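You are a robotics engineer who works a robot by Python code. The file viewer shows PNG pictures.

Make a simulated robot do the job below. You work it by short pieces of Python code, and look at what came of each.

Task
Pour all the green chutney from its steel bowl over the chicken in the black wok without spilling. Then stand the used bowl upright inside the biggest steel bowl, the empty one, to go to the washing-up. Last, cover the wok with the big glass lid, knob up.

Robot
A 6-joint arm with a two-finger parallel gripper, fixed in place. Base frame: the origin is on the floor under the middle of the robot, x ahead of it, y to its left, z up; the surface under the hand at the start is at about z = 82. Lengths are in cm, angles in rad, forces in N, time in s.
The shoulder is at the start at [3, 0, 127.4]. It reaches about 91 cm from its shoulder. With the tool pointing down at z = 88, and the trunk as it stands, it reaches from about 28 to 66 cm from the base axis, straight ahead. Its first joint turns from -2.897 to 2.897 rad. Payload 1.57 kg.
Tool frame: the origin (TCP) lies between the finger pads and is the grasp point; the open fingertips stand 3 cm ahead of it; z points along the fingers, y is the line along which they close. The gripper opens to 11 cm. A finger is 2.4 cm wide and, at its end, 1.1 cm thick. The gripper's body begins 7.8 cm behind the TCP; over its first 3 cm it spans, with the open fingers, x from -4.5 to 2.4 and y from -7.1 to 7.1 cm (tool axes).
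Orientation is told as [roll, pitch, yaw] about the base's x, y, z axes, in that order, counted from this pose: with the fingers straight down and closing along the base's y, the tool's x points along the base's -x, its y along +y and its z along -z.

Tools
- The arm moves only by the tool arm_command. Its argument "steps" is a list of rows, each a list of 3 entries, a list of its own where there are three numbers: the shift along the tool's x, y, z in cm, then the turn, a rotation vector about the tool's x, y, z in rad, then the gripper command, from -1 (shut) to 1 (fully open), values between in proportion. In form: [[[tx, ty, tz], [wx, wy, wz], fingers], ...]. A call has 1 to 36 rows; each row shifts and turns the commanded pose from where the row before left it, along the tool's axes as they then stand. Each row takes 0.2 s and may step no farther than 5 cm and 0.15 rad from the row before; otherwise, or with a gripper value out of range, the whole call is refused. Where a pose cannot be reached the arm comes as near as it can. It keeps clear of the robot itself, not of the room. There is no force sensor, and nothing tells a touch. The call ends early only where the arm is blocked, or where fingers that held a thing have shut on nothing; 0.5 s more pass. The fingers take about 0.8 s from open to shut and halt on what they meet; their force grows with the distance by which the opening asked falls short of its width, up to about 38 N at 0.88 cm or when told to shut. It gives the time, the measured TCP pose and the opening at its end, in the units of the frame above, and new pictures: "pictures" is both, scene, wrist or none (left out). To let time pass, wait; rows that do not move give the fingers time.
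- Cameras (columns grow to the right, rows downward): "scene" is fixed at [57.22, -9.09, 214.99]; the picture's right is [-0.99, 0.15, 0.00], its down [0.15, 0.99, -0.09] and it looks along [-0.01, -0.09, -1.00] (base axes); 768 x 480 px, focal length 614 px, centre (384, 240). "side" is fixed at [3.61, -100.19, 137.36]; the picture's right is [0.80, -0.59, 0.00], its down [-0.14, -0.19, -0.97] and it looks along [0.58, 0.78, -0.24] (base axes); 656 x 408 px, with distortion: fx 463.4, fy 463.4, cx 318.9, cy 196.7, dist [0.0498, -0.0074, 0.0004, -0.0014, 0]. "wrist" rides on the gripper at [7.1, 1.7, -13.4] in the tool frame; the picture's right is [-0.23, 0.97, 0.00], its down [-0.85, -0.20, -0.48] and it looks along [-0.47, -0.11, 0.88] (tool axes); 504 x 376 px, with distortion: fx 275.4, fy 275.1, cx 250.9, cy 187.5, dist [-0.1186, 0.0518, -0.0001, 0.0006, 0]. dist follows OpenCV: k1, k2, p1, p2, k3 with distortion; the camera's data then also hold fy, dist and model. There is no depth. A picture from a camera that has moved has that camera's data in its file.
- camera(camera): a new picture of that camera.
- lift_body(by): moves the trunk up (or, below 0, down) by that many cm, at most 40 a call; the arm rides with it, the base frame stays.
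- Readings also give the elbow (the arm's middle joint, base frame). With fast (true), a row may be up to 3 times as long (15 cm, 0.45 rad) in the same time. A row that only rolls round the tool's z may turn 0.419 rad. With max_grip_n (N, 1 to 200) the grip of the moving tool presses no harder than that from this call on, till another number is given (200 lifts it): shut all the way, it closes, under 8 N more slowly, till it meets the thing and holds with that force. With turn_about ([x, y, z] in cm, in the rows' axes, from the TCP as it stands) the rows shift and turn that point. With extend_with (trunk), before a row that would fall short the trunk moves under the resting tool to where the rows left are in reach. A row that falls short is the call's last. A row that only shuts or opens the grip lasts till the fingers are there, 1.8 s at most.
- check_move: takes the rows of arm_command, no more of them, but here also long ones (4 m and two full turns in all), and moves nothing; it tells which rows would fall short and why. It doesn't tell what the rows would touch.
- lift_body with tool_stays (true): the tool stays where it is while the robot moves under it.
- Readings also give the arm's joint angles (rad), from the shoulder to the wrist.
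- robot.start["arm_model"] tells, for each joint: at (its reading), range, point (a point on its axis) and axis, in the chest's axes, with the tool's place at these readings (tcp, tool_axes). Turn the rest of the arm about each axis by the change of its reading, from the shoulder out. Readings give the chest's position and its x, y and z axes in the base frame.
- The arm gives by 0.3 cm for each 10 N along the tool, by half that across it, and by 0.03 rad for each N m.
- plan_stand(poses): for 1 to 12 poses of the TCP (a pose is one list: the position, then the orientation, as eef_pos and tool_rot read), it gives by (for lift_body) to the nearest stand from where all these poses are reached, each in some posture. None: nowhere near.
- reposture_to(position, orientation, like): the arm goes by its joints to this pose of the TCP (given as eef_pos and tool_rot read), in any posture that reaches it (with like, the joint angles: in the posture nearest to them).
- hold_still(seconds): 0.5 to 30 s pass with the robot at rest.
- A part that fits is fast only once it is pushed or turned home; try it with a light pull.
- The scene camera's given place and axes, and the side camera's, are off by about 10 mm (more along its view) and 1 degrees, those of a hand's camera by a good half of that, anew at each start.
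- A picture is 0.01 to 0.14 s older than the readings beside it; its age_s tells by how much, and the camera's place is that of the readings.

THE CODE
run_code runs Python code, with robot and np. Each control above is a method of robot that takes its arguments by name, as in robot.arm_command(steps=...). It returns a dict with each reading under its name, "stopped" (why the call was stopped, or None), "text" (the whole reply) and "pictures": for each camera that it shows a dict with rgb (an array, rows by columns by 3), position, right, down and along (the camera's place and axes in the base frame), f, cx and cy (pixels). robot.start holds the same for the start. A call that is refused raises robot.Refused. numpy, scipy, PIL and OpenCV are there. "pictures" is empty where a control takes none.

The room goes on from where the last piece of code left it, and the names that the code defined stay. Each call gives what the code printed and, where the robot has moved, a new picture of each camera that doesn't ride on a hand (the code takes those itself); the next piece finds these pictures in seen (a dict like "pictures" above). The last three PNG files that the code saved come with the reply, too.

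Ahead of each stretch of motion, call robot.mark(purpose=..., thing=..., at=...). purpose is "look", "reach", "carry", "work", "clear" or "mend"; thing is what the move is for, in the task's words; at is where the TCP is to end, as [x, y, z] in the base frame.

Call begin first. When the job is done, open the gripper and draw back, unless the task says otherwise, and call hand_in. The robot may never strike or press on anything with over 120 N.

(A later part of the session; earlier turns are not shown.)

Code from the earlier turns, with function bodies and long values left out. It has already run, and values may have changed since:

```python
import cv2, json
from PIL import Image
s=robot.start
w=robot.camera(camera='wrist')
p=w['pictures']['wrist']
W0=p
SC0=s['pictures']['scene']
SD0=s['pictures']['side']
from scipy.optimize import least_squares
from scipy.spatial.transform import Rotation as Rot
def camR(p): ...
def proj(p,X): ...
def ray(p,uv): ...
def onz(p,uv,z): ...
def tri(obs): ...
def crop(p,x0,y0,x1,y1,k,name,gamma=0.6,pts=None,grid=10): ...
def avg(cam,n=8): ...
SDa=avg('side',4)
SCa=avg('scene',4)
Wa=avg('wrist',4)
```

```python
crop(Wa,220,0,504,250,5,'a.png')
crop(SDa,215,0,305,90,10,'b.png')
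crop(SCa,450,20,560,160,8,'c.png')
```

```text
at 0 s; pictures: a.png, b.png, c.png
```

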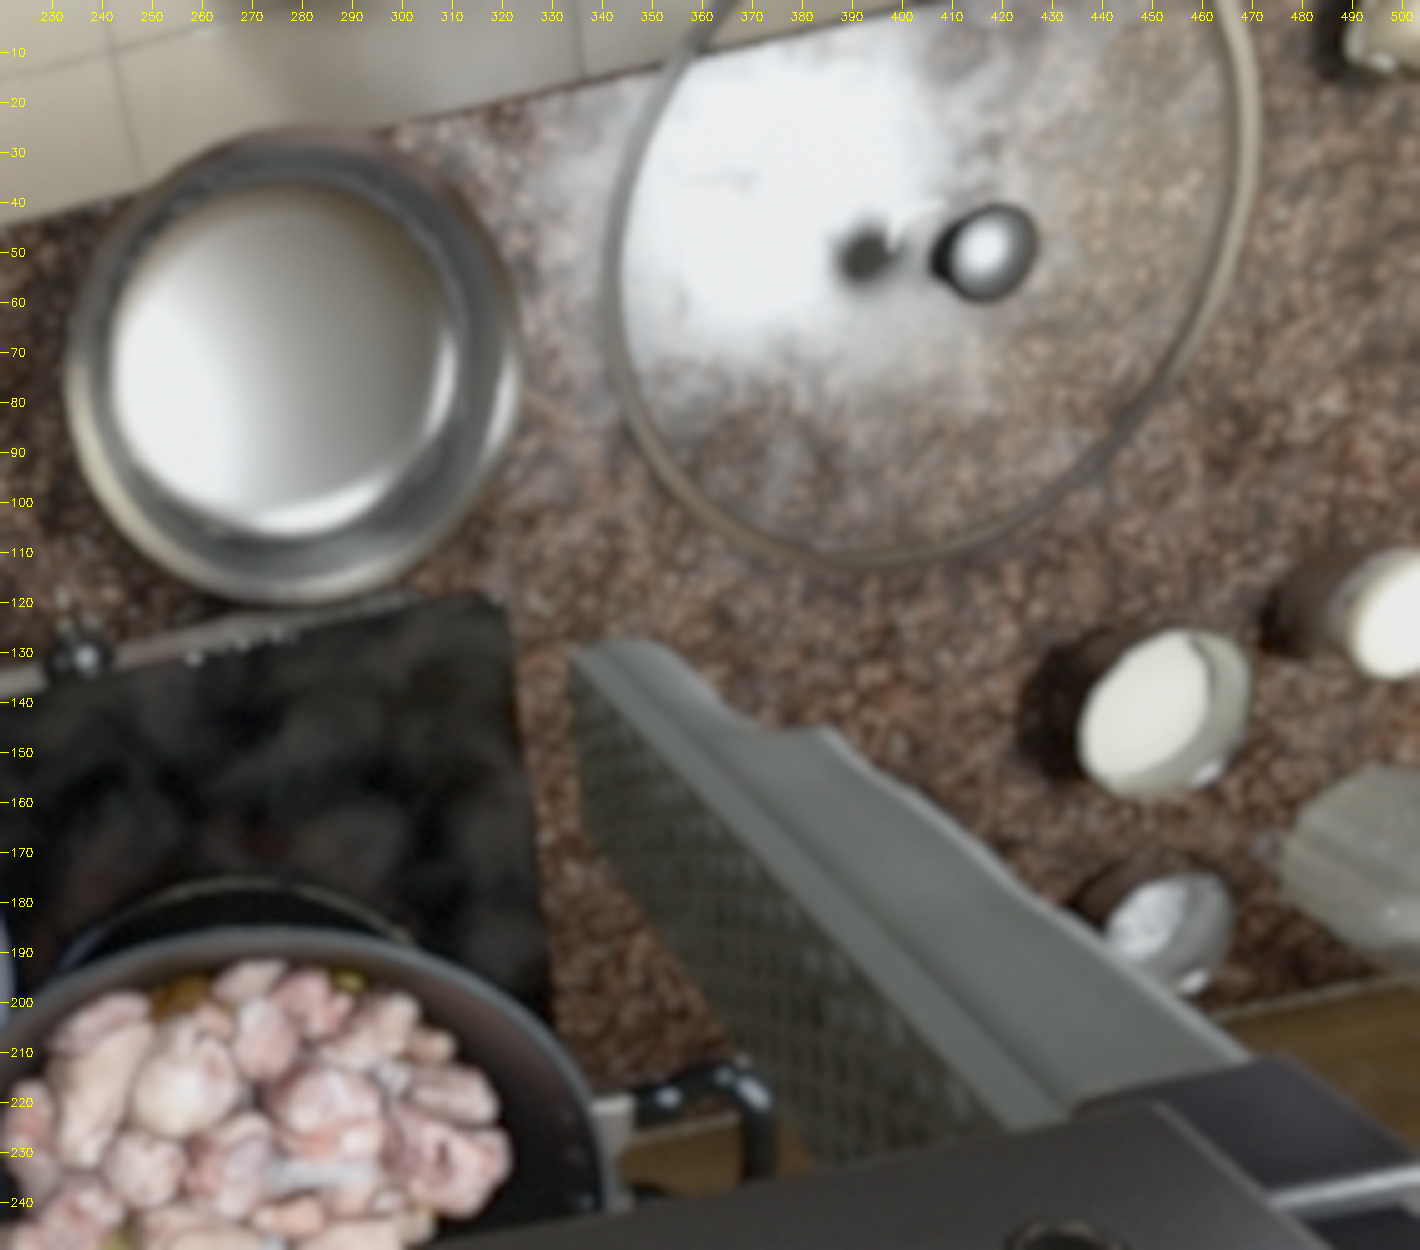

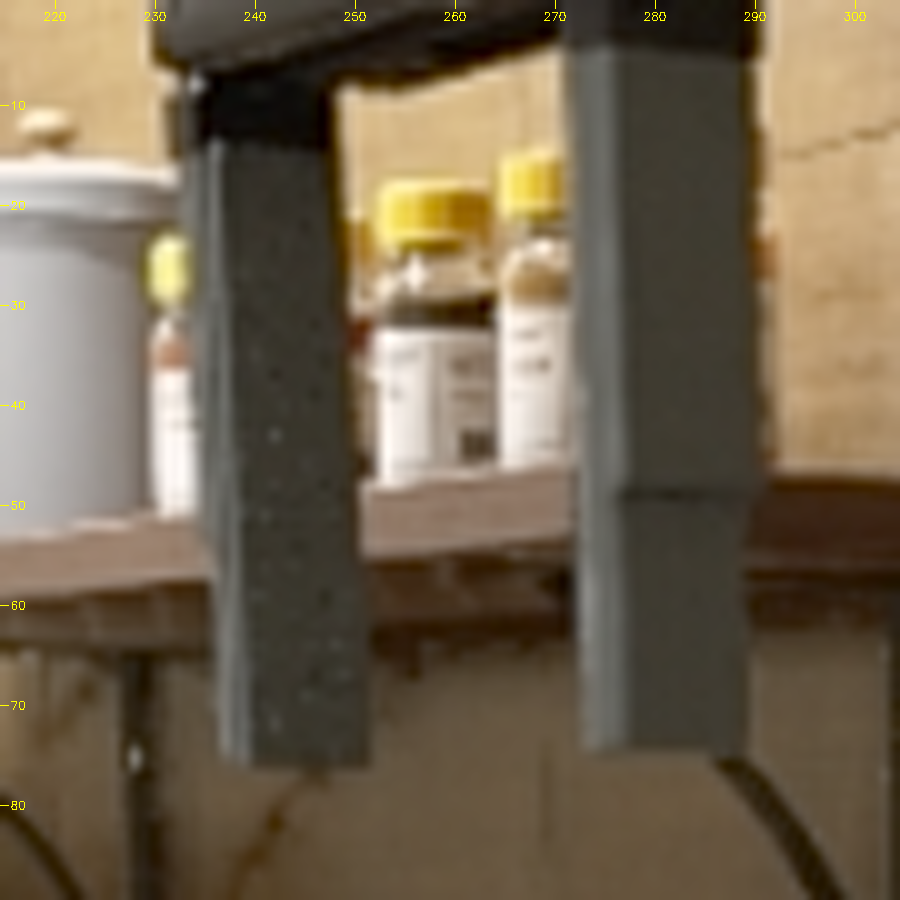

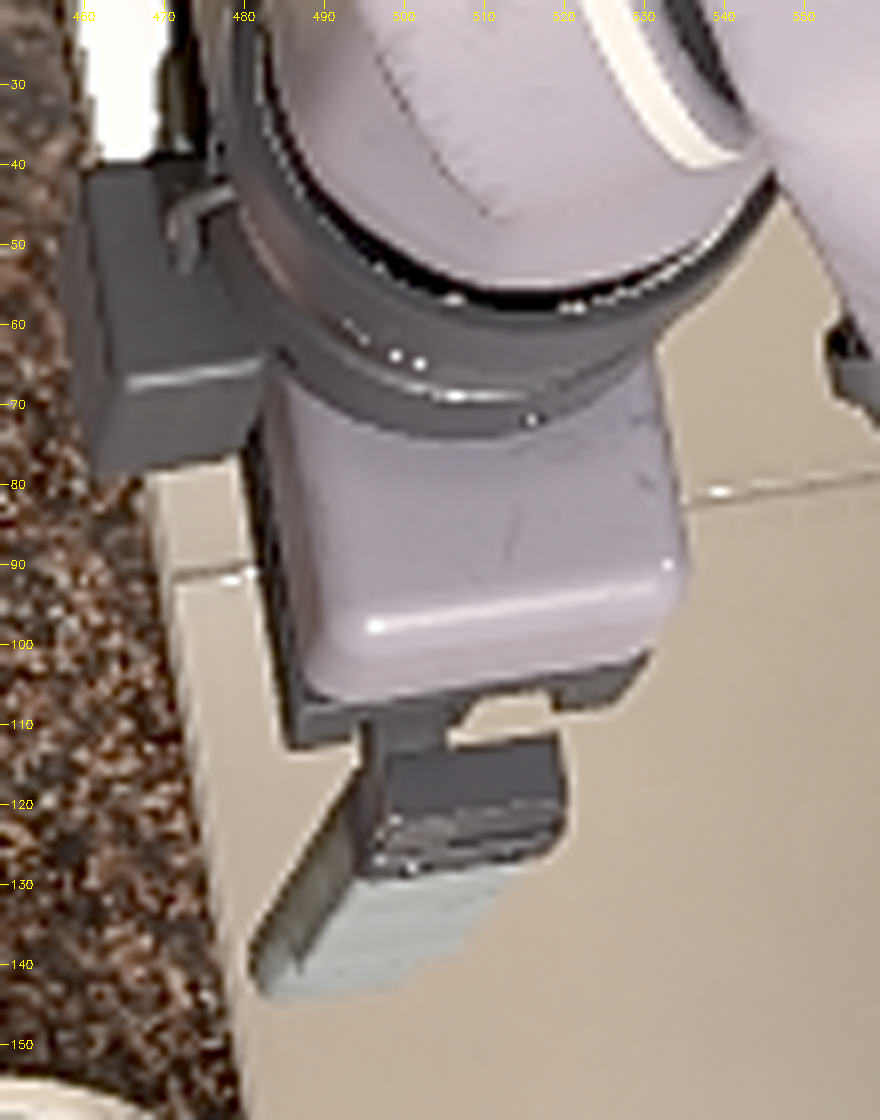

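```python
def cv(P,x0,y0,k): return np.array(P,float).reshape(-1,2)/k+[x0-.5,y0-.5]
R0=np.diag([-1.,1,-1])
def Rof(rpy): return Rot.from_euler('xyz',rpy).as_matrix()@R0
def rpyof(R): return Rot.from_matrix(R@R0).as_euler('xyz')
P_start=np.array(s['eef_pos']); R_start=Rof(s['tool_rot'])
views={'sc':(SC0,'sc',None),'sd':(SD0,'sd',None),'w0':(W0,'w',R_start)}
circ=[
('chut','sd',cv([(772,648),(800,608),(870,577),(950,561),(1030,558),(1110,570),(1170,600),(1193,635),(1170,680),(1100,712),(1000,730),(900,725),(820,700),(785,675)],225,195,10)),
('cream','sd',cv([(272,620),(310,582),(390,557),(470,548),(550,562),(587,600),(560,640),(480,670),(400,675),(320,660)],225,195,10)),
('salt','sd',cv([(680,510),(720,480),(830,465),(900,477),(922,505),(890,540),(800,558),(720,550)],225,195,10)),
('big','sd',cv([(594,630),(620,545),(700,462),(820,405),(950,376),(1100,366),(1230,378),(1350,425),(1420,490),(1441,560),(1420,635),(1350,705),(1230,775),(1100,815),(960,826),(820,815),(700,775),(620,705)],130,265,8)),
('lid','sd',cv([(54,420),(80,340),(150,270),(230,222),(700,120),(850,133),(960,165),(1050,220),(1090,290),(1085,345),(80,495),(170,562),(300,595),(450,600),(580,590)],130,265,8)),
('knob','sd',cv([(512,157),(648,143),(580,122),(580,180)],130,265,8)),
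('chut','sc',cv([(134,345),(160,240),(240,155),(350,122),(460,152),(540,230),(571,340),(545,445),(460,530),(350,563),(245,535),(165,455)],240,320,7)),
('cream','sc',cv([(598,805),(640,690),(757,636),(870,685),(917,805),(870,920),(760,970),(645,920)],240,320,7)),
('salt','sc',cv([(122,940),(160,842),(265,797),(365,840),(404,940),(360,1040),(260,1082),(165,1042)],240,320,7)),
('wok','sd',cv([(102,268),(130,215),(220,172),(400,143),(580,136),(780,148),(950,175),(1080,215),(1160,265),(1188,320),(1160,378),(1080,420),(940,452),(760,464),(560,458),(380,428),(230,385),(135,328)],325,190,7)),
('big','sc',cv([(117,295),(150,170),(250,75),(368,46),(490,78),(585,170),(619,295),(585,420),(490,512),(368,545),(245,513),(150,420)],375,145,5)),
('lid','sc',cv([(57,1060),(105,875),(240,735),(430,680),(620,730),(760,870),(809,1060),(760,1245),(620,1390),(435,1439),(245,1388),(108,1248)],375,145,5)),
('knob','sc',cv([(397.5,1072),(502.5,1072),(450,1019.5),(450,1124.5)],375,145,5)),
('wok','sc',cv([(58,690),(110,480),(270,320),(505,250),(730,305),(890,460),(952,680),(895,900),(740,1065),(510,1129),(290,1075),(120,915)],165,25,5)),
('big','w0',cv([(66,375),(95,260),(180,165),(300,124),(420,160),(495,255),(522,370),(490,480),(400,575),(290,605),(180,575),(100,490)],220,0,5)),
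('lid','w0',cv([(712,0),(650,95),(612,200),(603,300),(625,420),(690,510),(780,560),(870,572),(980,550),(1080,490),(1170,385),(1235,260),(1260,130),(1245,0)],220,0,5)),
('wok','w0',cv([(50,980),(150,940),(280,925),(400,942),(500,990),(570,1060),(610,1140),(618,1190)],220,0,5)),
('knob','w0',cv([(1038,243),(998,203),(982,303),(943,262)],220,0,5)),
('cream','w0',cv([(1250,680),(1230,640),(1190,628),(1140,648),(1100,690),(1078,740),(1100,785),(1145,800),(1200,780),(1238,730)],220,0,5)),
]
def T(P,R,v): return P+R@np.array(v,float)
known=[('sd',T(P_start,R_start,(1.2,5.5,3)),cv((252,768),215,0,10)[0],1),
('sd',T(P_start,R_start,(-1.2,5.5,3)),cv((370,768),215,0,10)[0],1),
('sd',T(P_start,R_start,(1.2,-6.6,3)),cv((628,753),215,0,10)[0],1),
('sd',T(P_start,R_start,(-1.2,-6.6,3)),cv((747,752),215,0,10)[0],1),
('sc',T(P_start,R_start,(-1.2,6.6,3)),cv((268,1005),450,20,8)[0],1.5),
('sc',T(P_start,R_start,(1.2,6.6,3)),cv((405,985),450,20,8)[0],2),
('w0',T(P_start,R_start,(1.2,5.5,3)),cv((572,655),220,0,5)[0],2),
('w0',T(P_start,R_start,(-1.2,5.5,3)),cv((583,830),220,0,5)[0],2),
('w0',T(P_start,R_start,(1.2,-5.5,3)),cv((313,343),0,0,2)[0],2),
('w0',T(P_start,R_start,(-1.2,-5.5,3)),cv((337,402),0,0,2)[0],2)]
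for v,X,uv,sg in known: print(v,np.round(proj(views[v][0],X)[0]-uv,1))
def corr(p,d):
    q=dict(p); M=camR(p); q['position']=p['position']+d[:3]@M
    M2=Rot.from_rotvec(d[3:]).as_matrix()@M
    q['right'],q['down'],q['along']=M2; return q
th=np.linspace(0,2*np.pi,241)
def circle(c): return np.c_[c[0]+c[3]*np.cos(th),c[1]+c[3]*np.sin(th),np.full_like(th,c[2])]
def sdist(Q,P):
    A=Q[:-1];B=Q[1:];D=B-A
    t=np.clip(((P[:,None]-A)*D).sum(2)/(D*D).sum(1),0,1)
    E=P[:,None]-(A+t[...,None]*D); d=np.linalg.norm(E,axis=2); i=d.argmin(1); n=np.arange(len(P))
    return d[n,i]*np.sign(D[i,0]*E[n,i,1]-D[i,1]*E[n,i,0])
init={'chut':[78,4,88,6.3],'cream':[69,19,86,4.7],'salt':[83,21,86,4],'big':[42,-25,89,10],'lid':[43,6,83,16],'knob':[43,6,89,2.1],'wok':[75,-35,105,16]}
ci={'sc':0,'sd':1,'w':2}
def bundle(verbose=True,extra=None):
    names=list(init)
    def res(x):
        cams={v:corr(p,x[6*ci[k]:6*ci[k]+6]) for v,(p,k,_) in views.items()}
        C={n:x[18+4*i:22+4*i] for i,n in enumerate(names)}
        r=[sdist(proj(cams[v],circle(C[n])),P)/(0.5 if v in('sc','sd','w0') else 1.0) for n,v,P in circ]
        r+=[(proj(cams[v],X)[0]-uv)/sg for v,X,uv,sg in known]
        sg=np.array([.6,.6,1,.01,.01,.01]); r+=[x[:6]/sg,x[6:12]/sg,x[12:18]/(sg*.55)]
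        r.append([(C['lid'][2]-82.7)/0.6])
        if extra: r.append(extra(C,cams))
        return np.concatenate(r)
    x0=np.r_[np.zeros(18),np.concatenate([init[n] for n in names])]
    o=least_squares(res,x0,loss='soft_l1'); x=o.x
    sd=np.sqrt(np.diag(np.linalg.inv(o.jac.T@o.jac)))
    C={n:x[18+4*i:22+4*i] for i,n in enumerate(names)}
    if verbose:
        print('rms',np.sqrt(np.mean(o.fun**2))); print(np.round(x[:18].reshape(3,6),3))
        for i,n in enumerate(names): print(n,np.round(C[n],2),np.round(sd[18+4*i:22+4*i],2))
    return C,{k:x[6*i:6*i+6] for k,i in ci.items()}
np.set_printoptions(suppress=True,linewidth=160)
C,DC=bundle()
sc=corr(SCa,DC['sc']); sd=corr(SDa,DC['sd']); w0=corr(Wa,DC['w'])
print('wall foot',onz(sc,[(213,275),(237,478)],82), onz(sd,[(294,234),(358,264)],82))
print('front edge',onz(sc,[(470,90),(495,260),(530,470)],82))
print('hob corner',tri([(sc,(401,243)),(sd,(285,291.5)),(w0,(320,119))]))
print('handle',tri([(sc,(298,283)),(sd,(340,211)),]),tri([(sc,(258,286)),(sd,(362,206)),]))
print('chicken',tri([(sc,(210,153)),(sd,(460,240)),]),tri([(sc,(238,192)),(sd,(419,236)),]),tri([(sc,(270,215)),(sd,(386,233)),]))
```

```text
sd [-4.4 -5.9]
sd [-3.4 -5.6]
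sd [-4.9 -5.9]
sd [-3.1 -5.5]
sc [-4.7  1.4]
sc [-2.9  1.2]
w0 [-1.1 -1.8]
w0 [ 0.1 -1.8]
w0 [ 8.  -5.3]
w0 [ 8.7 -4.1]
rms 0.8636840777360915
[[-0.019  0.168 -0.302 -0.     0.006  0.   ]
 [-0.095 -1.518  0.455  0.008  0.01  -0.007]
 [ 0.264  0.018  0.6   -0.015  0.001 -0.002]]
chut [79.26  3.2  87.92  6.34] [0.37 0.35 0.4  0.06]
cream [69.52 18.23 86.51  4.75] [0.36 0.44 0.42 0.05]
salt [84.48 20.16 85.82  4.1 ] [0.45 0.47 0.44 0.05]
big [ 42.24 -25.47  89.83  10.32] [0.17 0.19 0.36 0.07]
lid [43.64  6.39 82.79 15.97] [0.25 0.35 0.42 0.11]
knob [43.7   6.41 88.86  2.12] [0.24 0.34 0.39 0.04]
wok [ 75.21 -35.19 107.93  15.91] [0.27 0.19 0.25 0.11]
wall foot [[ 94.11309606 -18.41694488  82.        ]
 [ 94.30463344  24.77202714  82.        ]] [[94.1809248  41.74291728 82.        ]
 [94.21478476  4.61244014 82.        ]]
front edge [[ 32.50815494 -50.84922814  82.        ]
 [ 33.11750897 -12.70411125  82.        ]
 [ 32.97366967  32.05527689  82.        ]]
hob corner (array([ 53.1549805 , -18.41304989,  93.38833655]), [array([-0.1,  0.2]), array([ 0.3, -0.2]), array([-0.2, -0.4])])
handle (array([ 72.62908036, -13.11682977, 107.20264979]), [array([-0.6, -0.3]), array([-0.5,  0.1])]) (array([ 79.53724601, -13.56215079, 107.42652471]), [array([-0.2, -0.1]), array([-0.2,  0. ])])
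chicken (array([ 85.77673575, -39.16023039, 104.18244663]), [array([0.1, 0.1]), array([ 0.1, -0. ])]) (array([ 81.59811633, -31.22153421, 103.81809028]), [array([0.5, 0.3]), array([ 0.5, -0.1])]) (array([ 76.23290951, -26.06017396, 104.25586249]), [array([0.7, 0.4]), array([ 0.6, -0.1])])
at 0 s; pictures: none, as the robot has not moved
```

```python
Psc=cv([(188,320),(230,205),(370,138),(500,195),(550,320),(500,455),(360,511),(240,455)],240,320,7)
Psd=cv([(990,693),(920,702),(1050,697)],225,195,10)
o=least_squares(lambda x:np.r_[sdist(proj(sc,circle([*C['chut'][:2],*x])),Psc),sdist(proj(sd,circle([*C['chut'][:2],*x])),Psd)],[84,5.5]);print('level',o.x,np.round(o.fun,1))
# bottoms
Pb=cv([(700,935),(780,985),(900,1015),(1050,1022)],130,265,8)
for r in (8,8.5,9):
    o=least_squares(lambda x:sdist(proj(sd,circle([*C['big'][:2],x[0],r])),Pb),[83]);print('big bottom',r,o.x,np.round(o.fun,1))
Pb=cv([(200,310),(355,167),(500,310),(350,475)],375,145,5)
o=least_squares(lambda x:sdist(proj(sc,circle([*C['big'][:2],82.2,x[0]])),Pb),[7]);print('big flat',o.x,np.round(o.fun,1))
# knob profile
for z in np.arange(85,90.1,0.5): print(z,np.round((proj(sd,[*C['knob'][:2],z])[0]-[130-.5,265-.5])*8))
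AM=s['arm_model']; q_at=np.array(AM['at']); AX=np.array(AM['axis']); PT=np.array(AM['point']); RNG=np.array(AM['range'])
JI=[0,1,3,4,5,6]
for i in JI: AX[i]/=np.linalg.norm(AX[i])
Rt0=np.array(AM['tool_axes']).T; u,_,vt=np.linalg.svd(Rt0); Rt0=u@vt; Pt0=np.array(AM['tcp'])
def rv(v): return cv2.Rodrigues(np.array(v,float))[0]
def fk(q,h=127.38,full=False):
    R=np.eye(3);t=np.array([0,0,h]);pts=[];axs=[]
    for i in JI:
        pts.append(R@PT[i]+t);axs.append(R@AX[i])
        Ri=rv(AX[i]*(q[i]-q_at[i])); t=t+R@(PT[i]-Ri@PT[i]); R=R@Ri
    if full: return R@Pt0+t,R@Rt0,np.array(pts),np.array(axs)
    return R@Pt0+t,R@Rt0
def ik(P,R,q0,h=127.38,n=40):
    q=np.array(q0,float)
    for it in range(n):
        p,r,pts,axs=fk(q,h,True)
        e=np.r_[(P-p)/30,Rot.from_matrix(R@r.T).as_rotvec()]
        if np.linalg.norm(e)<1e-4: break
        J=np.r_[np.cross(axs,p-pts).T/30,axs.T]
        d=J.T@np.linalg.solve(J@J.T+1e-4*np.eye(6),e); m=np.abs(d).max()
        if m>0.4:d*=0.4/m
        q[JI]+=d
    return q,np.linalg.norm(e)
print(fk(s['joint angles']))
for e in (0.035,0.1,0.2,0.3,0.5,0.8,1.2,2.0,2.56):
    q=q_at.copy();q[3]=e;p,r,pts,axs=fk(q,full=True);print(e,np.linalg.norm(pts[4]-pts[1]))
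```

```text
level [83.98544     5.50369024] [ 0.2  0.6  0.4 -0.3 -0.6 -0.1  0.  -0.1  0.  -0.4  0.1]
big bottom 8 [82.9199108] [ 3.2  0.4 -1.1 -0.6]
big bottom 8.5 [83.39181302] [ 1.6  0.1 -0.8 -0.1]
big bottom 9 [83.86340241] [ 0.4 -0.2 -0.5  0.4]
big flat [6.66897096] [-0.6  0.2 -0.4  0.8]
85.0 [587. 264.]
85.5 [586. 249.]
86.0 [585. 235.]
86.5 [584. 220.]
87.0 [583. 206.]
87.5 [582. 191.]
88.0 [581. 177.]
88.5 [580. 162.]
89.0 [579. 147.]
89.5 [578. 133.]
90.0 [577. 118.]
(array([ 41.77826563, -32.01404064, 142.40668663]), array([[-0.99999923,  0.00112571,  0.00051365],
       [ 0.0011266 ,  0.99999784,  0.00174759],
       [-0.00051168,  0.00174817, -0.99999834]]))
0.035 66.11730181320254
0.1 66.28230795378511
0.2 66.39964657300067
0.3 66.35128190132909
0.5 65.7583443709514
0.8 63.642681433168846
1.2 58.61558926885064
2.0 41.86605700449178
2.56 26.045355179045693
at 0 s; pictures: none, as the robot has not moved
```

```python
d2r=np.pi/180
Rx=lambda a:rv([a*d2r,0,0]); Ry=lambda a:rv([0,a*d2r,0]); Rz=lambda a:rv([0,0,a*d2r])
def grasp(sig,al,be=9,D=3.0):
    Rg=Rx(-sig*be)@Ry(-al)@R0
    lc=Rg@[1.2,0,3]; uc=Rg@[-1.2,0,3]
    z=-D-lc[2]
    xa=lc[0]-(D-0.3)*np.tan(al*d2r); xm=(xa+uc[0])/2
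    return np.array([-xm,sig*(5.95+z*np.tan(be*d2r)),z]),Rg
def slerp(Ra,Rb,t): return rv(Rot.from_matrix(Rb@Ra.T).as_rotvec()*t)@Ra
def seg(A,B,n): return [(A[0]+(B[0]-A[0])*t,slerp(A[1],B[1],t)) for t in np.linspace(0,1,n+1)[1:]]
def track(path,q0,h):
    q=np.array(q0,float);Q=[];E=0
    for P,R in path:
        q,e=ik(P,R,q,h,15);Q.append(q.copy());E=max(E,e)
    return np.array(Q),E
def pourpose(g,head,lipaz,thd,L):
    # bowl heading head (deg), lip direction lipaz in world, tilt thd, lip point L
    pg,Rg=g; l=Rz(lipaz)@[1,0,0]; Rt=rv(np.cross([0,0,1],l)*thd*d2r)
    Rb=Rt@Rz(head); c=np.array(L)-Rt@l*6.34
    return c+Rb@pg,Rb@Rg
def lipz(t): return np.interp(t,[0,38,75,130],[117,113,111,111])
q0=np.array(s['joint angles'])
out=[]
cb=C['chut'][:3]; cw=C['wok'][:3]
import time;t0=time.time()
for h in (127.38,):
  for sig in (1,-1):
    for al in (40,48):
      g=grasp(sig,al)
      for hd in (0,20*sig):
        G=(cb+Rz(hd)@g[0],Rz(hd)@g[1])
        Q1,E1=track(seg((P_start,R_start),(G[0]+[-4,0,10],G[1]),12)+[G],q0,h)
        print(h,sig,al,hd,np.round(E1,3),np.round(Q1[-1],2))
        if E1>1e-3 or hd==0: continue
        U=(G[0]+[-3,-3,29],G[1])
        Q2,E2=track(seg(G,U,5),Q1[-1],h)
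        for hp in (-80,-60,-40,-20,0,20,40):
          for lam in (20,45,70):
            la=hp-sig*lam; l=Rz(la)@[1,0,0]
            pp=[pourpose(g,hp,la,t,[*(cw[:2]-2*l[:2]),lipz(t)]) for t in np.linspace(0,120,13)]
            Q3,E3=track(seg(U,pp[0],6),Q2[-1],h)
            if E3>1e-3: continue
            Q4,E4=track(pp,Q3[-1],h)
            if E4>1e-3: continue
            Q=np.r_[Q2,Q3,Q4]
            mar=np.minimum(Q-RNG[:,0],RNG[:,1]-Q)[:,JI].min()
            out.append((h,sig,al,hd,hp,lam,round(mar,2),round(np.abs(Q[:,5]).min(),2),round(np.abs(np.diff(Q4,axis=0)).max()/0.1745,1),round(np.abs(np.diff(Q,axis=0)).sum(),1),round(Q[:,3].min(),2)))
print(time.time()-t0)
for o_ in out: print(*o_)
```

```text
127.38 1 40 0 0.0 [-0.2   1.57  0.    0.69 -0.99  0.37  0.83]
127.38 1 40 20 0.0 [-0.1   1.45  0.    0.97  1.41  0.05 -1.72]
127.38 1 48 0 0.0 [-0.2   1.55  0.    0.85 -1.91  0.3   1.79]
127.38 1 48 20 0.0 [-0.08  1.46  0.    1.06  2.67  0.28 -3.12]
127.38 -1 40 0 0.0 [ 0.09  1.53  0.    0.8   0.9   0.25 -0.99]
127.38 -1 40 -20 0.0 [-0.01  1.44  0.    0.99 -1.61  0.13  1.92]
127.38 -1 48 0 0.0 [ 0.09  1.51  0.    0.93  2.16  0.25 -2.24]
127.38 -1 48 -20 0.0 [-0.03  1.46  0.    1.07  0.77 -0.33 -0.22]
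2.337052822113037
at 0 s; pictures: none, as the robot has not moved
```

```python
out=[];t0=time.time()
for h in (104,112):
  qs,e=track([(P_start+[0,0,0],R_start)],q0,127.38)
  for sig in (1,-1):
    for al in (40,48):
      g=grasp(sig,al)
      for hd in (0,20*sig):
        G=(cb+Rz(hd)@g[0],Rz(hd)@g[1])
        Q1,E1=track(seg((P_start+[0,0,h-127.38],R_start),(G[0]+[-4,0,10],G[1]),12)+[G],q0,h)
        print(h,sig,al,hd,np.round(E1,3),np.round(Q1[-1],2))
        if E1>1e-3 or hd==0: continue
        U=(G[0]+[-6,-3,29],G[1])
        Q2,E2=track(seg(G,U,5),Q1[-1],h)
        for hp in range(-80,41,10):
          for lam in (20,45,70):
            la=hp-sig*lam; l=Rz(la)@[1,0,0]
            pp=[pourpose(g,hp,la,t,[*(cw[:2]-2*l[:2]),lipz(t)]) for t in np.linspace(0,120,13)]
            reach=max(np.linalg.norm(P-24.3*R[:,2]-[3,0,h]) for P,R in pp)
            if reach>66.3: continue
            Q3,E3=track(seg(U,pp[0],6),Q2[-1],h)
            if E3>1e-3: continue
            Q4,E4=track(pp,Q3[-1],h)
            if E4>1e-3: continue
            Q=np.r_[Q2,Q3,Q4]
            mar=np.minimum(Q-RNG[:,0],RNG[:,1]-Q)[:,JI].min()
            out.append((h,sig,al,hp,lam,round(mar,2),round(np.abs(Q[:,5]).min(),2),round(np.abs(np.diff(Q4,axis=0)).max()/0.1745,1),round(np.abs(np.diff(Q,axis=0)).sum(),1),round(reach,1)))
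print(time.time()-t0)
for o_ in out: print(*o_)
```

```text
104 1 40 0 0.0 [-0.2   1.04  0.    1.03 -0.71  0.54  0.44]
104 1 40 20 0.0 [-0.1   0.94  0.    1.23  0.08  0.3  -0.52]
104 1 48 0 0.0 [-0.2   1.    0.    1.2  -1.21  0.33  1.05]
104 1 48 20 0.0 [-0.09  0.92  0.    1.36  1.41  0.11 -1.76]
104 -1 40 0 0.0 [ 0.09  1.01  0.    1.1   0.38  0.45 -0.55]
104 -1 40 -20 0.0 [-0.01  0.93  0.    1.25 -0.5   0.32  0.7 ]
104 -1 48 0 0.0 [ 0.09  0.97  0.    1.26  1.1   0.22 -1.15]
104 -1 48 -20 0.0 [-0.03  0.92  0.    1.37 -1.53  0.21  1.79]
112 1 40 0 0.0 [-0.2   1.18  0.    1.01 -0.85  0.43  0.66]
112 1 40 20 0.0 [-0.1   1.09  0.    1.22  0.27  0.16 -0.63]
112 1 48 0 0.0 [-0.2   1.15  0.    1.16 -1.61  0.29  1.49]
112 1 48 20 0.0 [-0.08  1.08  0.    1.33  2.4   0.17 -2.78]
112 -1 40 0 0.0 [ 0.09  1.15  0.    1.08  0.61  0.33 -0.73]
112 -1 40 -20 0.0 [-0.01  1.08  0.    1.23 -0.79  0.19  1.06]
112 -1 48 0 0.0 [ 0.09  1.13  0.    1.22  1.75  0.21 -1.8 ]
112 -1 48 -20 0.0 [-0.03  1.08  0.    1.34 -2.17  0.24  2.43]
0.3984053134918213
at 0 s; pictures: none, as the robot has not moved
```

```python
out=[];t0=time.time()
for h in (104,):
  for sig in (1,-1):
    for al in (38,45):
      g=grasp(sig,al)
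      for hd in (0,):
        G=(cb+Rz(hd)@g[0],Rz(hd)@g[1])
        Q1,E1=track(seg((P_start+[0,0,h-127.38],R_start),(G[0]+[-4,0,10],G[1]),12)+[G],q0,h)
        U=(G[0]+[0,0,27],G[1]); h2=h+27
        for hp in range(-90,41,10):
          for lam in (20,45,70):
            la=hp-sig*lam; l=Rz(la)@[1,0,0]
            pp=[pourpose(g,hp,la,t,[*(cw[:2]-2*l[:2]),lipz(t)]) for t in np.linspace(0,120,13)]
            reach=max(np.linalg.norm(P-24.3*R[:,2]-[3,0,h2]) for P,R in pp)
            if reach>66.3: continue
            Q3,E3=track(seg(U,pp[0],8),Q1[-1],h2)
            if E3>1e-3: continue
            Q4,E4=track(pp,Q3[-1],h2)
            if E4>1e-3: continue
            Q=np.r_[Q1[-1:],Q3,Q4]
            mar=np.minimum(Q-RNG[:,0],RNG[:,1]-Q)[:,JI].min()
            out.append((h,sig,al,hp,lam,round(mar,2),round(np.abs(Q[:,5]).min(),2),round(np.abs(np.diff(Q4,axis=0)).max()/0.1745,1),round(np.abs(np.diff(Q,axis=0)).sum(),1),round(reach,1),np.round(Q[-1],1)))
print(time.time()-t0)
for o_ in out:
    if o_[5]>0 : print(*o_)
```

```text
0.15836381912231445
at 0 s; pictures: none, as the robot has not moved
```

```python
import itertools
def box(xr,yr,zr,n=(3,5,3)): return np.array(list(itertools.product(np.linspace(*xr,n[0]),np.linspace(*yr,n[1]),np.linspace(*zr,n[2]))))
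ring=lambda r,z:np.array([[r*np.cos(a),r*np.sin(a),z] for a in np.linspace(0,6.28,12,endpoint=False)])
HAND=np.r_[box((-4.5,2.6),(-7.1,7.1),(-14,-7.8),(4,7,4)),box((4.5,9.8),(-1.3,4.7),(-17,-12)),box((-8,-4),(-2.5,2.5),(-18,-11)),np.concatenate([ring(4.7,z) for z in np.arange(-14,-21,-2)]),np.concatenate([ring(7,z) for z in np.arange(-21,-34,-2)])]
def wokclear(P,R):
    X=P+HAND@R.T; r=np.linalg.norm(X[:,:2]-cw[:2],axis=1)
    d1=np.hypot(np.maximum(r-16,0),np.maximum(X[:,2]-108,0))
    dx=np.maximum(np.abs(X[:,0]-cw[0])-5.5,0);dy=np.maximum(np.abs(X[:,1]-cw[1])-24,0)
    d2=np.sqrt(dx**2+dy**2+np.maximum(X[:,2]-108.5,0)**2)
    return min(d1.min(),d2.min())
out=[];t0=time.time()
tgt=np.array([73.0,-34.0])
for h,h2 in ((104,131),(104,118),(127.4,127.4),(140,140)):
  for sig in (1,-1):
    for al in (45,52,60):
        g=grasp(sig,al);hd=0
        G=(cb+Rz(hd)@g[0],Rz(hd)@g[1])
        for hp in range(-90,41,10):
          for lam in (30,45,60,75,90):
            la=hp-sig*lam; l=Rz(la)@[1,0,0]
            pp=[pourpose(g,hp,la,t,[*(tgt-np.interp(t,[0,40,120],[0,1.5,1])*l[:2]),lipz(t)]) for t in np.linspace(0,120,13)]
            reach=max(np.linalg.norm(P-24.3*R[:,2]-[3,0,h2]) for P,R in pp)
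            if reach>65.8: continue
            cl=min(wokclear(*p) for p in pp)
            if cl<2.5: continue
            qq,e=ik(*pp[0],[0.3,0.9,0,1.0,0,0.5,0],h2)
            if e>1e-3: continue
            Q,E4=track(pp,qq,h2)
            if E4>1e-3: continue
            out.append((h2,sig,al,hp,lam,round(cl,1),round(np.abs(Q[:,5]).min(),2),round(np.abs(np.diff(Q,axis=0)).max()/0.1745,1),round(np.abs(np.diff(Q,axis=0)).sum(),1),round(reach,1),np.round(Q[0,4:],1),np.round(Q[-1,4:],1)))
print(time.time()-t0)
for o_ in out:
    if o_[7]<2.5: print(*o_)
```

```text
1.9655516147613525
131 -1 52 -10 90 3.2 0.05 1.2 5.4 65.7 [ 0.6  0.9 -1.2] [ 1.  -1.5 -1.8]
118 1 45 -30 90 2.9 0.65 1.9 6.2 65.1 [-0.7  1.   0.2] [ 1.7  1.5 -0.9]
118 1 52 -40 75 4.8 0.72 1.7 5.6 64.9 [-1.   0.9  0.6] [ 1.4  1.3 -0.3]
118 1 60 -40 75 4.9 0.43 2.4 6.5 62.8 [-1.3  0.7  1. ] [ 1.5  1.2 -0.4]
118 -1 52 -10 75 4.2 0.71 1.7 6.1 65.7 [ 0.5  1.  -1.1] [-2.2  1.3 -0.4]
at 0 s; pictures: none, as the robot has not moved
```

```python
d=ray(sd,[(327,52),(306,113)]);print('shelf',sd['position']+d*((94.2-sd['position'][0])/d[:,0])[:,None])
tgt=np.array([73.5,-34.0])
def lipz(t): return np.interp(t,[0,38,75,100,130],[117,113,111,111,112.5])
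def pourlist(g,hp,la,ts): 
    l=Rz(la)@[1,0,0]
    return [pourpose(g,hp,la,t,[*(tgt-np.interp(t,[0,40,120],[1.5,1.5,0.5])*l[:2]),lipz(t)]) for t in ts]
for h2 in (114,118):
  for al in (47,50):
    g=grasp(1,al)
    for hd in (0,-8):
        G=(cb+Rz(hd)@g[0],Rz(hd)@g[1]); pre=(G[0]-12*G[1][:,2]+[0,0,2],G[1])
        Q1,E1=track(seg((P_start+[0,0,h2-127.38],R_start),pre,16)+seg(pre,G,4),q0,h2)
        print(h2,al,hd,'grasp',np.round(Q1[-5],2),np.round(Q1[-1],2),'cam',np.round(G[0]+G[1]@[7.1,1.7,-13.4],1))
    for hp in (-45,-40,-35,-30):
      for lam in (70,75,80,85):
        pp=pourlist(g,hp,hp-lam,np.linspace(0,125,14))
        rs=[np.linalg.norm(P-24.3*R[:,2]-[3,0,h2]) for P,R in pp]
        if max(rs)>65.9: continue
        qq,e=ik(*pp[0],[0.3,0.9,0,1.0,0,0.5,0],h2);Q,E4=track(pp,qq,h2)
        print('   ',hp,lam,np.round([rs[0],max(rs),rs[-1]],1),round(min(wokclear(*p) for p in pp),1),round(np.abs(Q[:,5]).min(),2),round(np.abs(np.diff(Q,axis=0)).sum(),1))
```

```text
shelf [[ 94.2         20.33893293 146.84169706]
 [ 94.2         32.37191922 127.76851272]]
114 47 0 grasp [-0.26  0.79  0.    1.63 -1.87  0.35  1.77] [-0.2   1.2   0.    1.13 -1.58  0.29  1.45] cam [63.9 11.4 91.4]
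114 47 -8 grasp [-0.32  0.85  0.    1.5  -1.58  0.51  1.53] [-0.24  1.26  0.    0.99 -1.36  0.46  1.26] cam [65.2 13.5 91.4]
    -30 85 [65.8 65.8 64.9] 3.4 0.85 5.3
114 50 0 grasp [-0.26  0.79  0.    1.68 -2.2   0.4   2.07] [-0.2   1.2   0.    1.17 -1.94  0.31  1.8 ] cam [63.7 11.3 90.6]
114 50 -8 grasp [-0.33  0.85  0.    1.56 -1.82  0.52  1.77] [-0.24  1.25  0.    1.04 -1.59  0.45  1.5 ] cam [65.  13.4 90.6]
    -30 85 [64.7 64.7 63.9] 3.6 0.71 5.5
118 47 0 grasp [-0.26  0.87  0.    1.62 -2.1   0.38  2.  ] [-0.2   1.29  0.    1.07 -1.72  0.29  1.6 ] cam [63.9 11.4 91.4]
118 47 -8 grasp [-0.32  0.93  0.    1.49 -1.73  0.5   1.7 ] [-0.24  1.35  0.    0.92 -1.43  0.45  1.33] cam [65.2 13.5 91.4]
    -30 85 [64.7 64.9 64.9] 3.4 0.71 5.9
118 50 0 grasp [-0.26  0.88  0.    1.67 -2.37  0.45  2.23] [-0.2   1.29  0.    1.11 -2.06  0.32  1.92] cam [63.7 11.3 90.6]
118 50 -8 grasp [-0.33  0.93  0.    1.55 -1.97  0.54  1.92] [-0.24  1.35  0.    0.97 -1.67  0.45  1.57] cam [65.  13.4 90.6]
    -35 80 [65. 65. 65.] 4.1 0.68 6.0
    -35 85 [65.6 65.6 61.6] 3.6 0.55 6.8
    -30 85 [63.7 63.8 63.8] 3.6 0.58 6.1
at 0 s; pictures: none, as the robot has not moved
```

```python
from scipy.interpolate import CubicSpline, PchipInterpolator
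ST={'P':P_start.copy(),'R':R_start.copy(),'q':q0.copy(),'h':127.38,'g':1.0}
def upd(r):
    ST['P']=np.array(r['eef_pos']);ST['R']=Rof(r['tool_rot']);ST['q']=np.array(r['joint angles']);ST['h']=r['chest position'][2];ST['w']=r['grip_width']
    print('t',r['time'],'pos',r['eef_pos'],'rot',r['tool_rot'],'w',r['grip_width'],'q',r['joint angles'],'h',ST['h'],'stopped',r['stopped']); return r
def gw(w): return float(np.clip(w/5.5-1,-1,1))
def rows(path,gs,base=None):
    P,R=base if base else (ST['P'],ST['R']);o=[]
    gs=np.broadcast_to(gs,len(path))
    for (p,r),g_ in zip(path,gs):
        o.append([(R.T@(p-P)).tolist(),Rot.from_matrix(R.T@r).as_rotvec().tolist(),float(g_)]);P,R=p,r
    return o
def ease(n,a=0.3):
    t=(np.arange(n)+.5)/n; v=np.minimum(1,np.minimum(t,1-t)/a); v=np.sin(v*np.pi/2); return np.cumsum(v)/v.sum()
def bez(Ps,t):
    Ps=[np.array(p,float) for p in Ps]
    while len(Ps)>1: Ps=[a+(b-a)*t for a,b in zip(Ps,Ps[1:])]
    return Ps[0]
def info(path,rw):
    Q,E=track(path,ST['q'],ST['h'])
    print('n',len(rw),'max step',round(max(np.linalg.norm(r[0]) for r in rw),2),round(max(np.linalg.norm(r[1]) for r in rw),3),'ikerr',round(E,4),'max dq',np.round(np.abs(np.diff(np.r_[[ST['q']],Q],axis=0)).max(0),2),'min bend',round(np.abs(Q[:,5]).min(),2),'end',np.round(Q[-1],2)); return Q
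AL=48;HD=-4
g=grasp(1,AL)
G=(cb+Rz(HD)@g[0],Rz(HD)@g[1]); pre=(G[0]-10*G[1][:,2]+[0,0,2],G[1])
print(G[0],pre[0])
robot.mark(purpose='reach',thing='steel bowl of green chutney',at=G[0].tolist())
r=upd(robot.lift_body(by=-10.4))
W1=robot.camera(camera='wrist')['pictures']['wrist'];S1=(ST['P'].copy(),ST['R'].copy());SD1=avg('side',2);SC1=avg('scene',2)
ts=ease(19)
path=[(bez([ST['P'],(ST['P']+pre[0])/2+[-2,7,2],pre[0]],t),slerp(ST['R'],pre[1],t)) for t in ts]
rw=rows(path,1+(gw(4.2)-1)*ts);info(path,rw)
c=robot.check_move(steps=rw);print(c['text'])
```

```text
[78.94216325  9.16689595 87.78431319] [71.60183528 10.72948862 96.39323817]
t 1.9 pos [41.69, -32.02, 132.11] rot [0.001, -0.001, -0.002] w 10.99 q [0.691, 0.534, 0.0, 0.777, -0.85, 2.314, -1.539] h 116.99 stopped None
n 19 max step 4.46 0.057 ikerr 0.0001 max dq [0.08 0.09 0.   0.15 0.37 0.19 0.43] min bend 0.31 end [-0.28  0.93  0.    1.52 -1.92  0.43  1.85]
every row is in reach
at 2 s; pictures: scene, side
```

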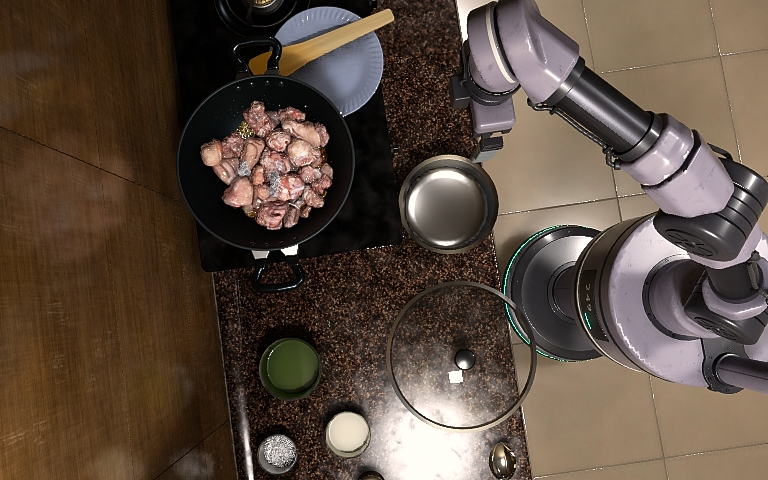

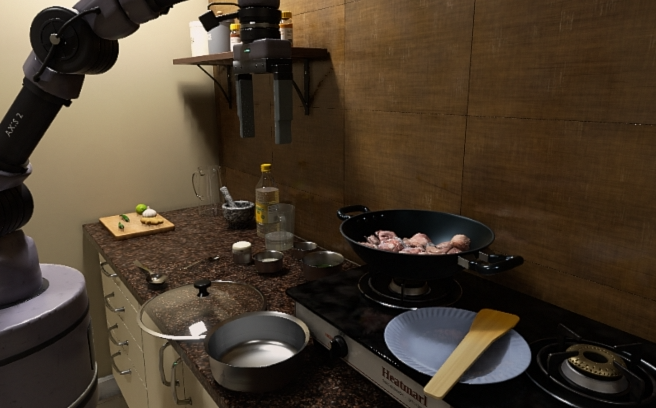

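```python
sd1=corr(SD1,DC['sd'])
tips=np.array([(1.2,5.5,3),(-1.2,5.5,3),(1.2,-6.6,3),(-1.2,-6.6,3),(7.1,1.7,-13.4)])
crop(SD1,185,0,315,155,7,'a.png',pts=[(proj(sd1,S1[0]+HAND@S1[1].T),(0,255,0)),(proj(sd1,S1[0]+tips@S1[1].T),(255,0,0))])
crop(W1,220,0,504,250,5,'b.png')
crop(SC1,440,50,540,175,8,'c.png',pts=[(proj(sc,S1[0]+np.array([(1.2,6.6,3),(-1.2,6.6,3)])@S1[1].T),(255,0,0))])
```

```text
at 2 s; pictures: a.png, b.png, c.png
```

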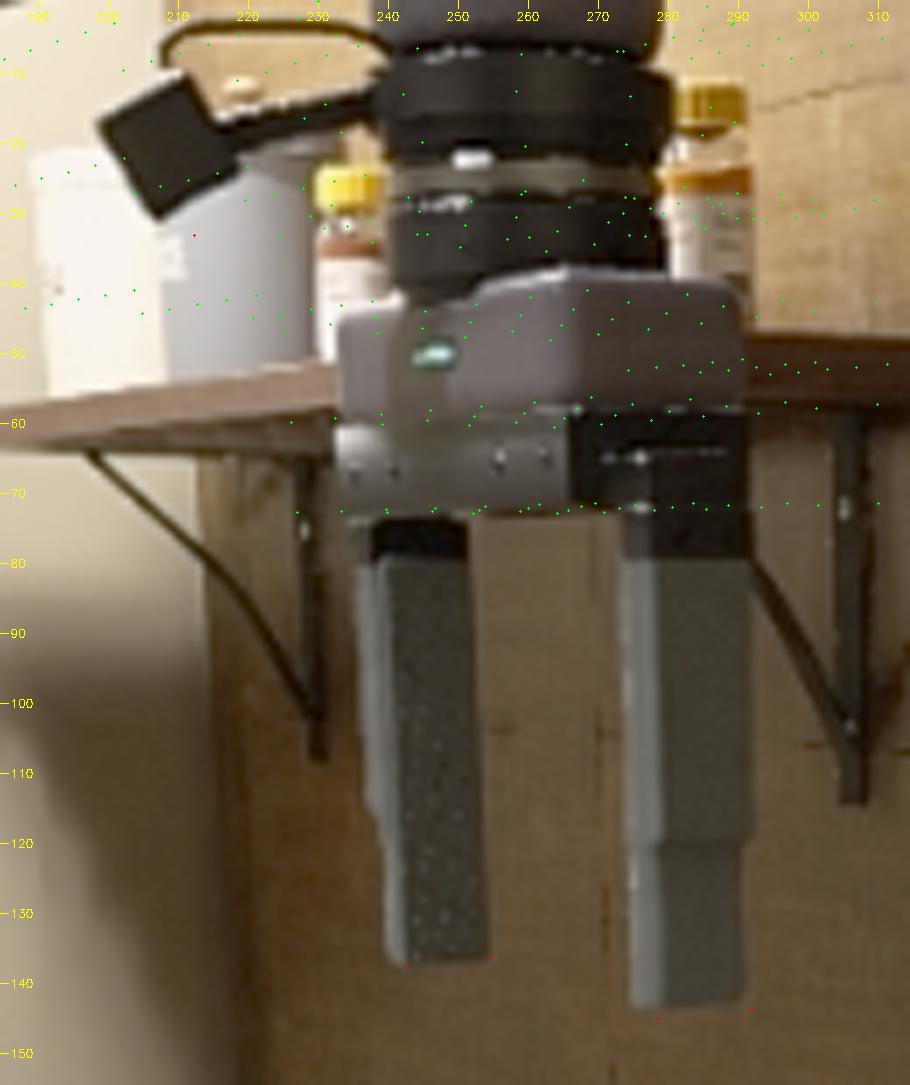

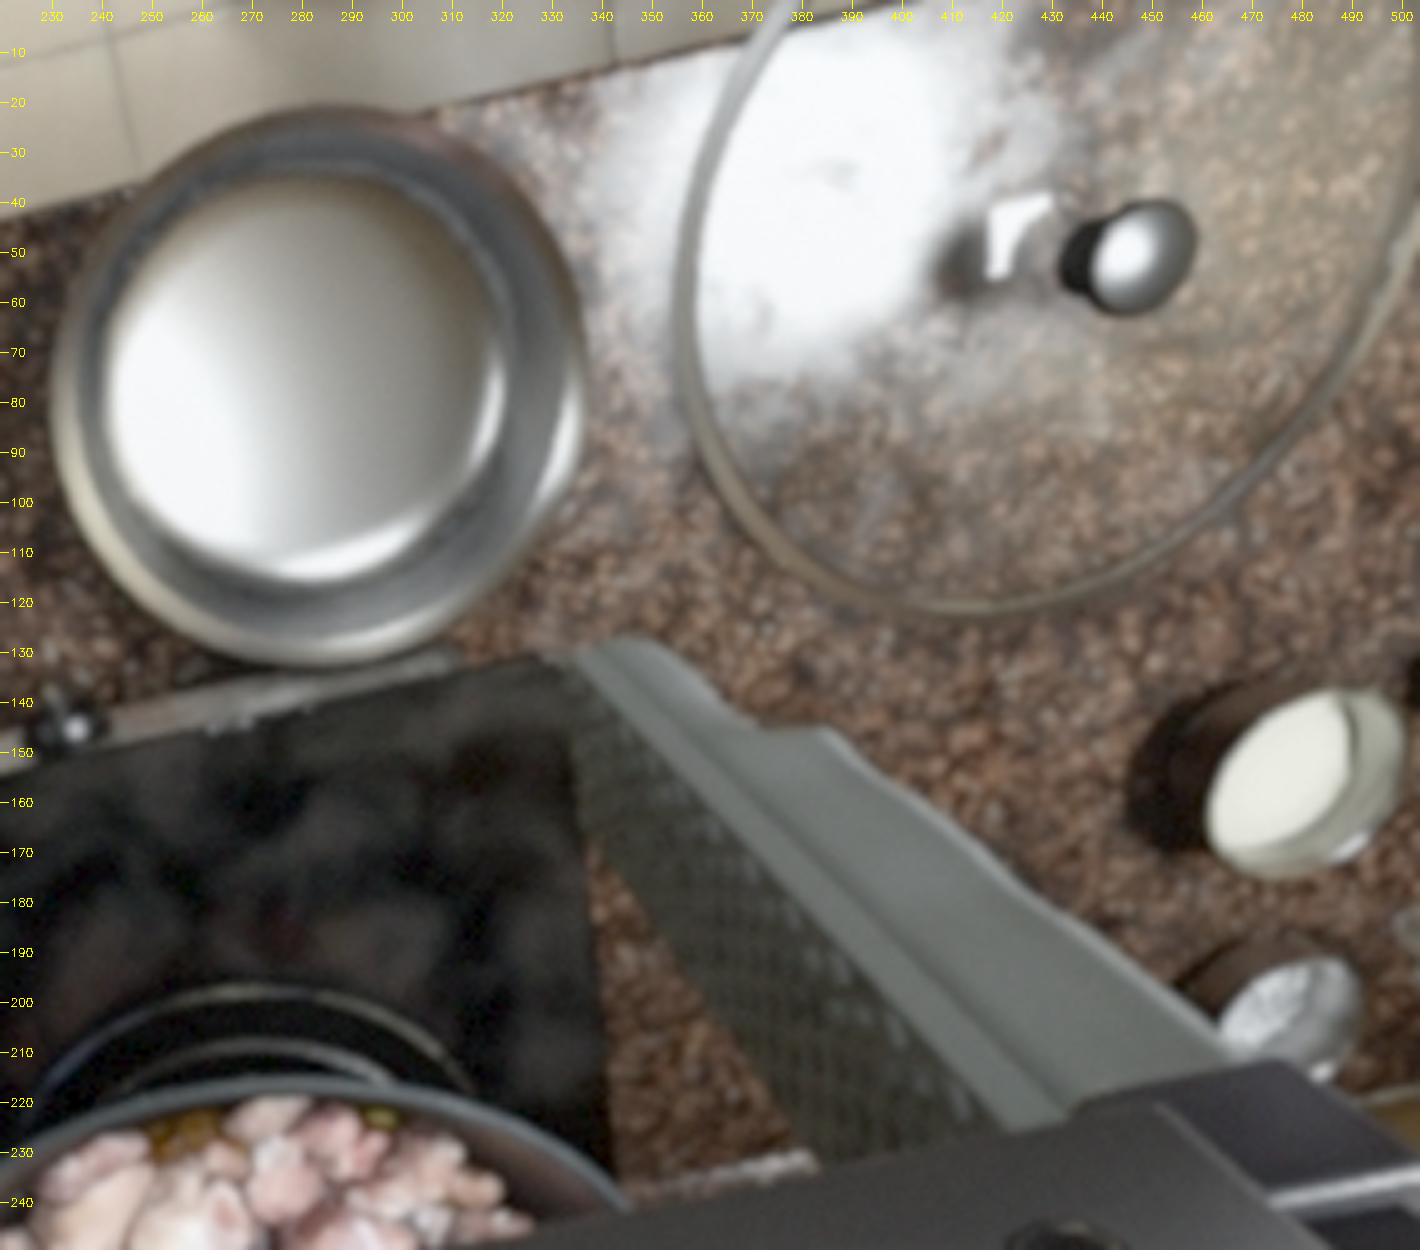

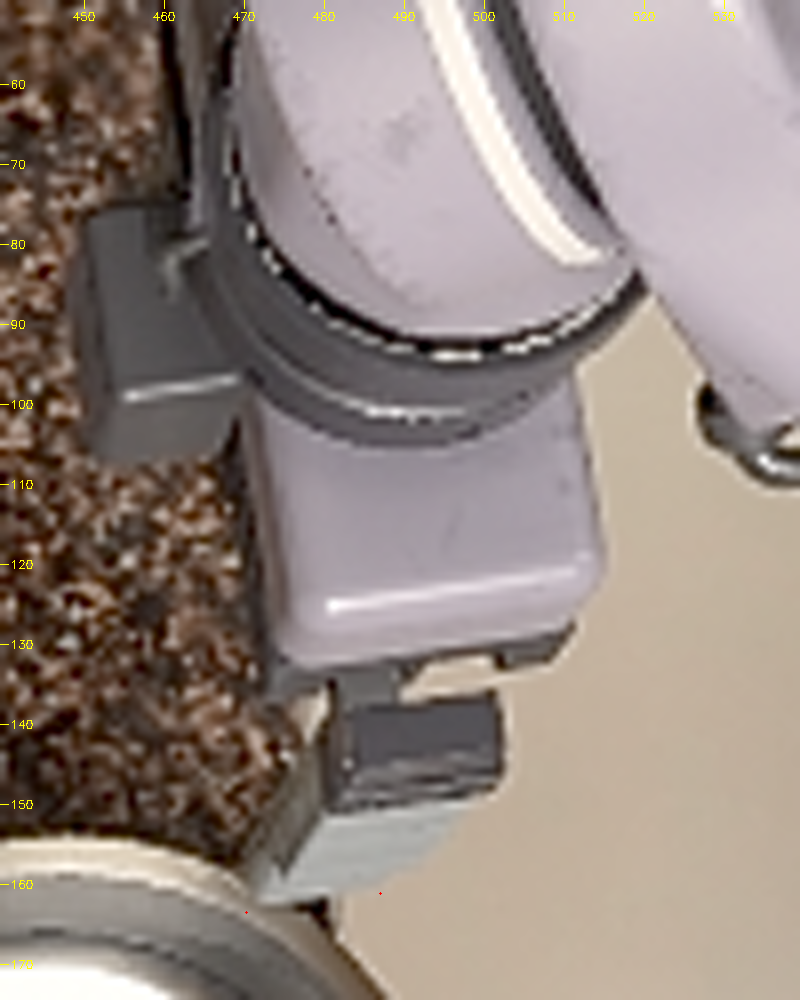

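```python
best=None
for pw in (1,1.3,1.6,2):
    path=[(bez([ST['P'],(ST['P']+pre[0])/2+[-2,7,2],pre[0]],t),slerp(ST['R'],pre[1],t**pw)) for t in ts]
    rw=rows(path,1+(gw(4.2)-1)*ts);Q=info(path,rw);m=np.abs(np.diff(Q,axis=0)).max()
    if best is None or m<best[0]-0.02: best=(m,rw,path)
print(min(wokclear(*p) for p in best[2]))
r=upd(robot.arm_command(steps=best[1]))
W2=avg('wrist',3);S2=(ST['P'].copy(),ST['R'].copy());SD2=avg('side',2);SC2=avg('scene',2)
crop(W2,0,0,504,376,3,'a.png',grid=20,pts=[(proj(corr(W2,DC['w']),circle(C[n])),(255,0,0)) for n in ('chut','salt')])
hw=ST['w']/2
tips=np.array([(a,b,3) for a in (1.2,-1.2) for b in (hw,hw+1.1,-hw,-hw-1.1)])
crop(SD2,215,170,355,290,8,'b.png',pts=[(proj(sd,S2[0]+tips@S2[1].T),(255,0,0))])
crop(SC2,250,325,410,480,7,'c.png',pts=[(proj(sc,S2[0]+tips@S2[1].T),(255,0,0))])
```

```text
n 19 max step 4.46 0.057 ikerr 0.0001 max dq [0.08 0.09 0.   0.15 0.37 0.19 0.43] min bend 0.31 end [-0.28  0.93  0.    1.52 -1.92  0.43  1.85]
n 19 max step 4.46 0.068 ikerr 0.0001 max dq [0.08 0.09 0.   0.14 0.39 0.18 0.43] min bend 0.32 end [-0.28  0.93  0.    1.52 -1.92  0.43  1.85]
n 19 max step 4.46 0.078 ikerr 0.0001 max dq [0.08 0.09 0.   0.12 0.39 0.16 0.44] min bend 0.34 end [-0.28  0.93  0.    1.52 -1.92  0.43  1.85]
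n 19 max step 4.46 0.09 ikerr 0.0001 max dq [0.08 0.08 0.   0.11 0.43 0.16 0.47] min bend 0.34 end [-0.28  0.93  0.    1.52 -1.92  0.43  1.85]
12.856046798199397
t 6.1 pos [71.6, 10.65, 96.25] rot [-0.231, -0.823, 0.104] w 4.31 q [-0.278, 0.935, 0.0, 1.518, -1.941, 0.426, 1.868] h 116.98 stopped None
at 6 s; pictures: scene, side, a.png, b.png, c.png
```

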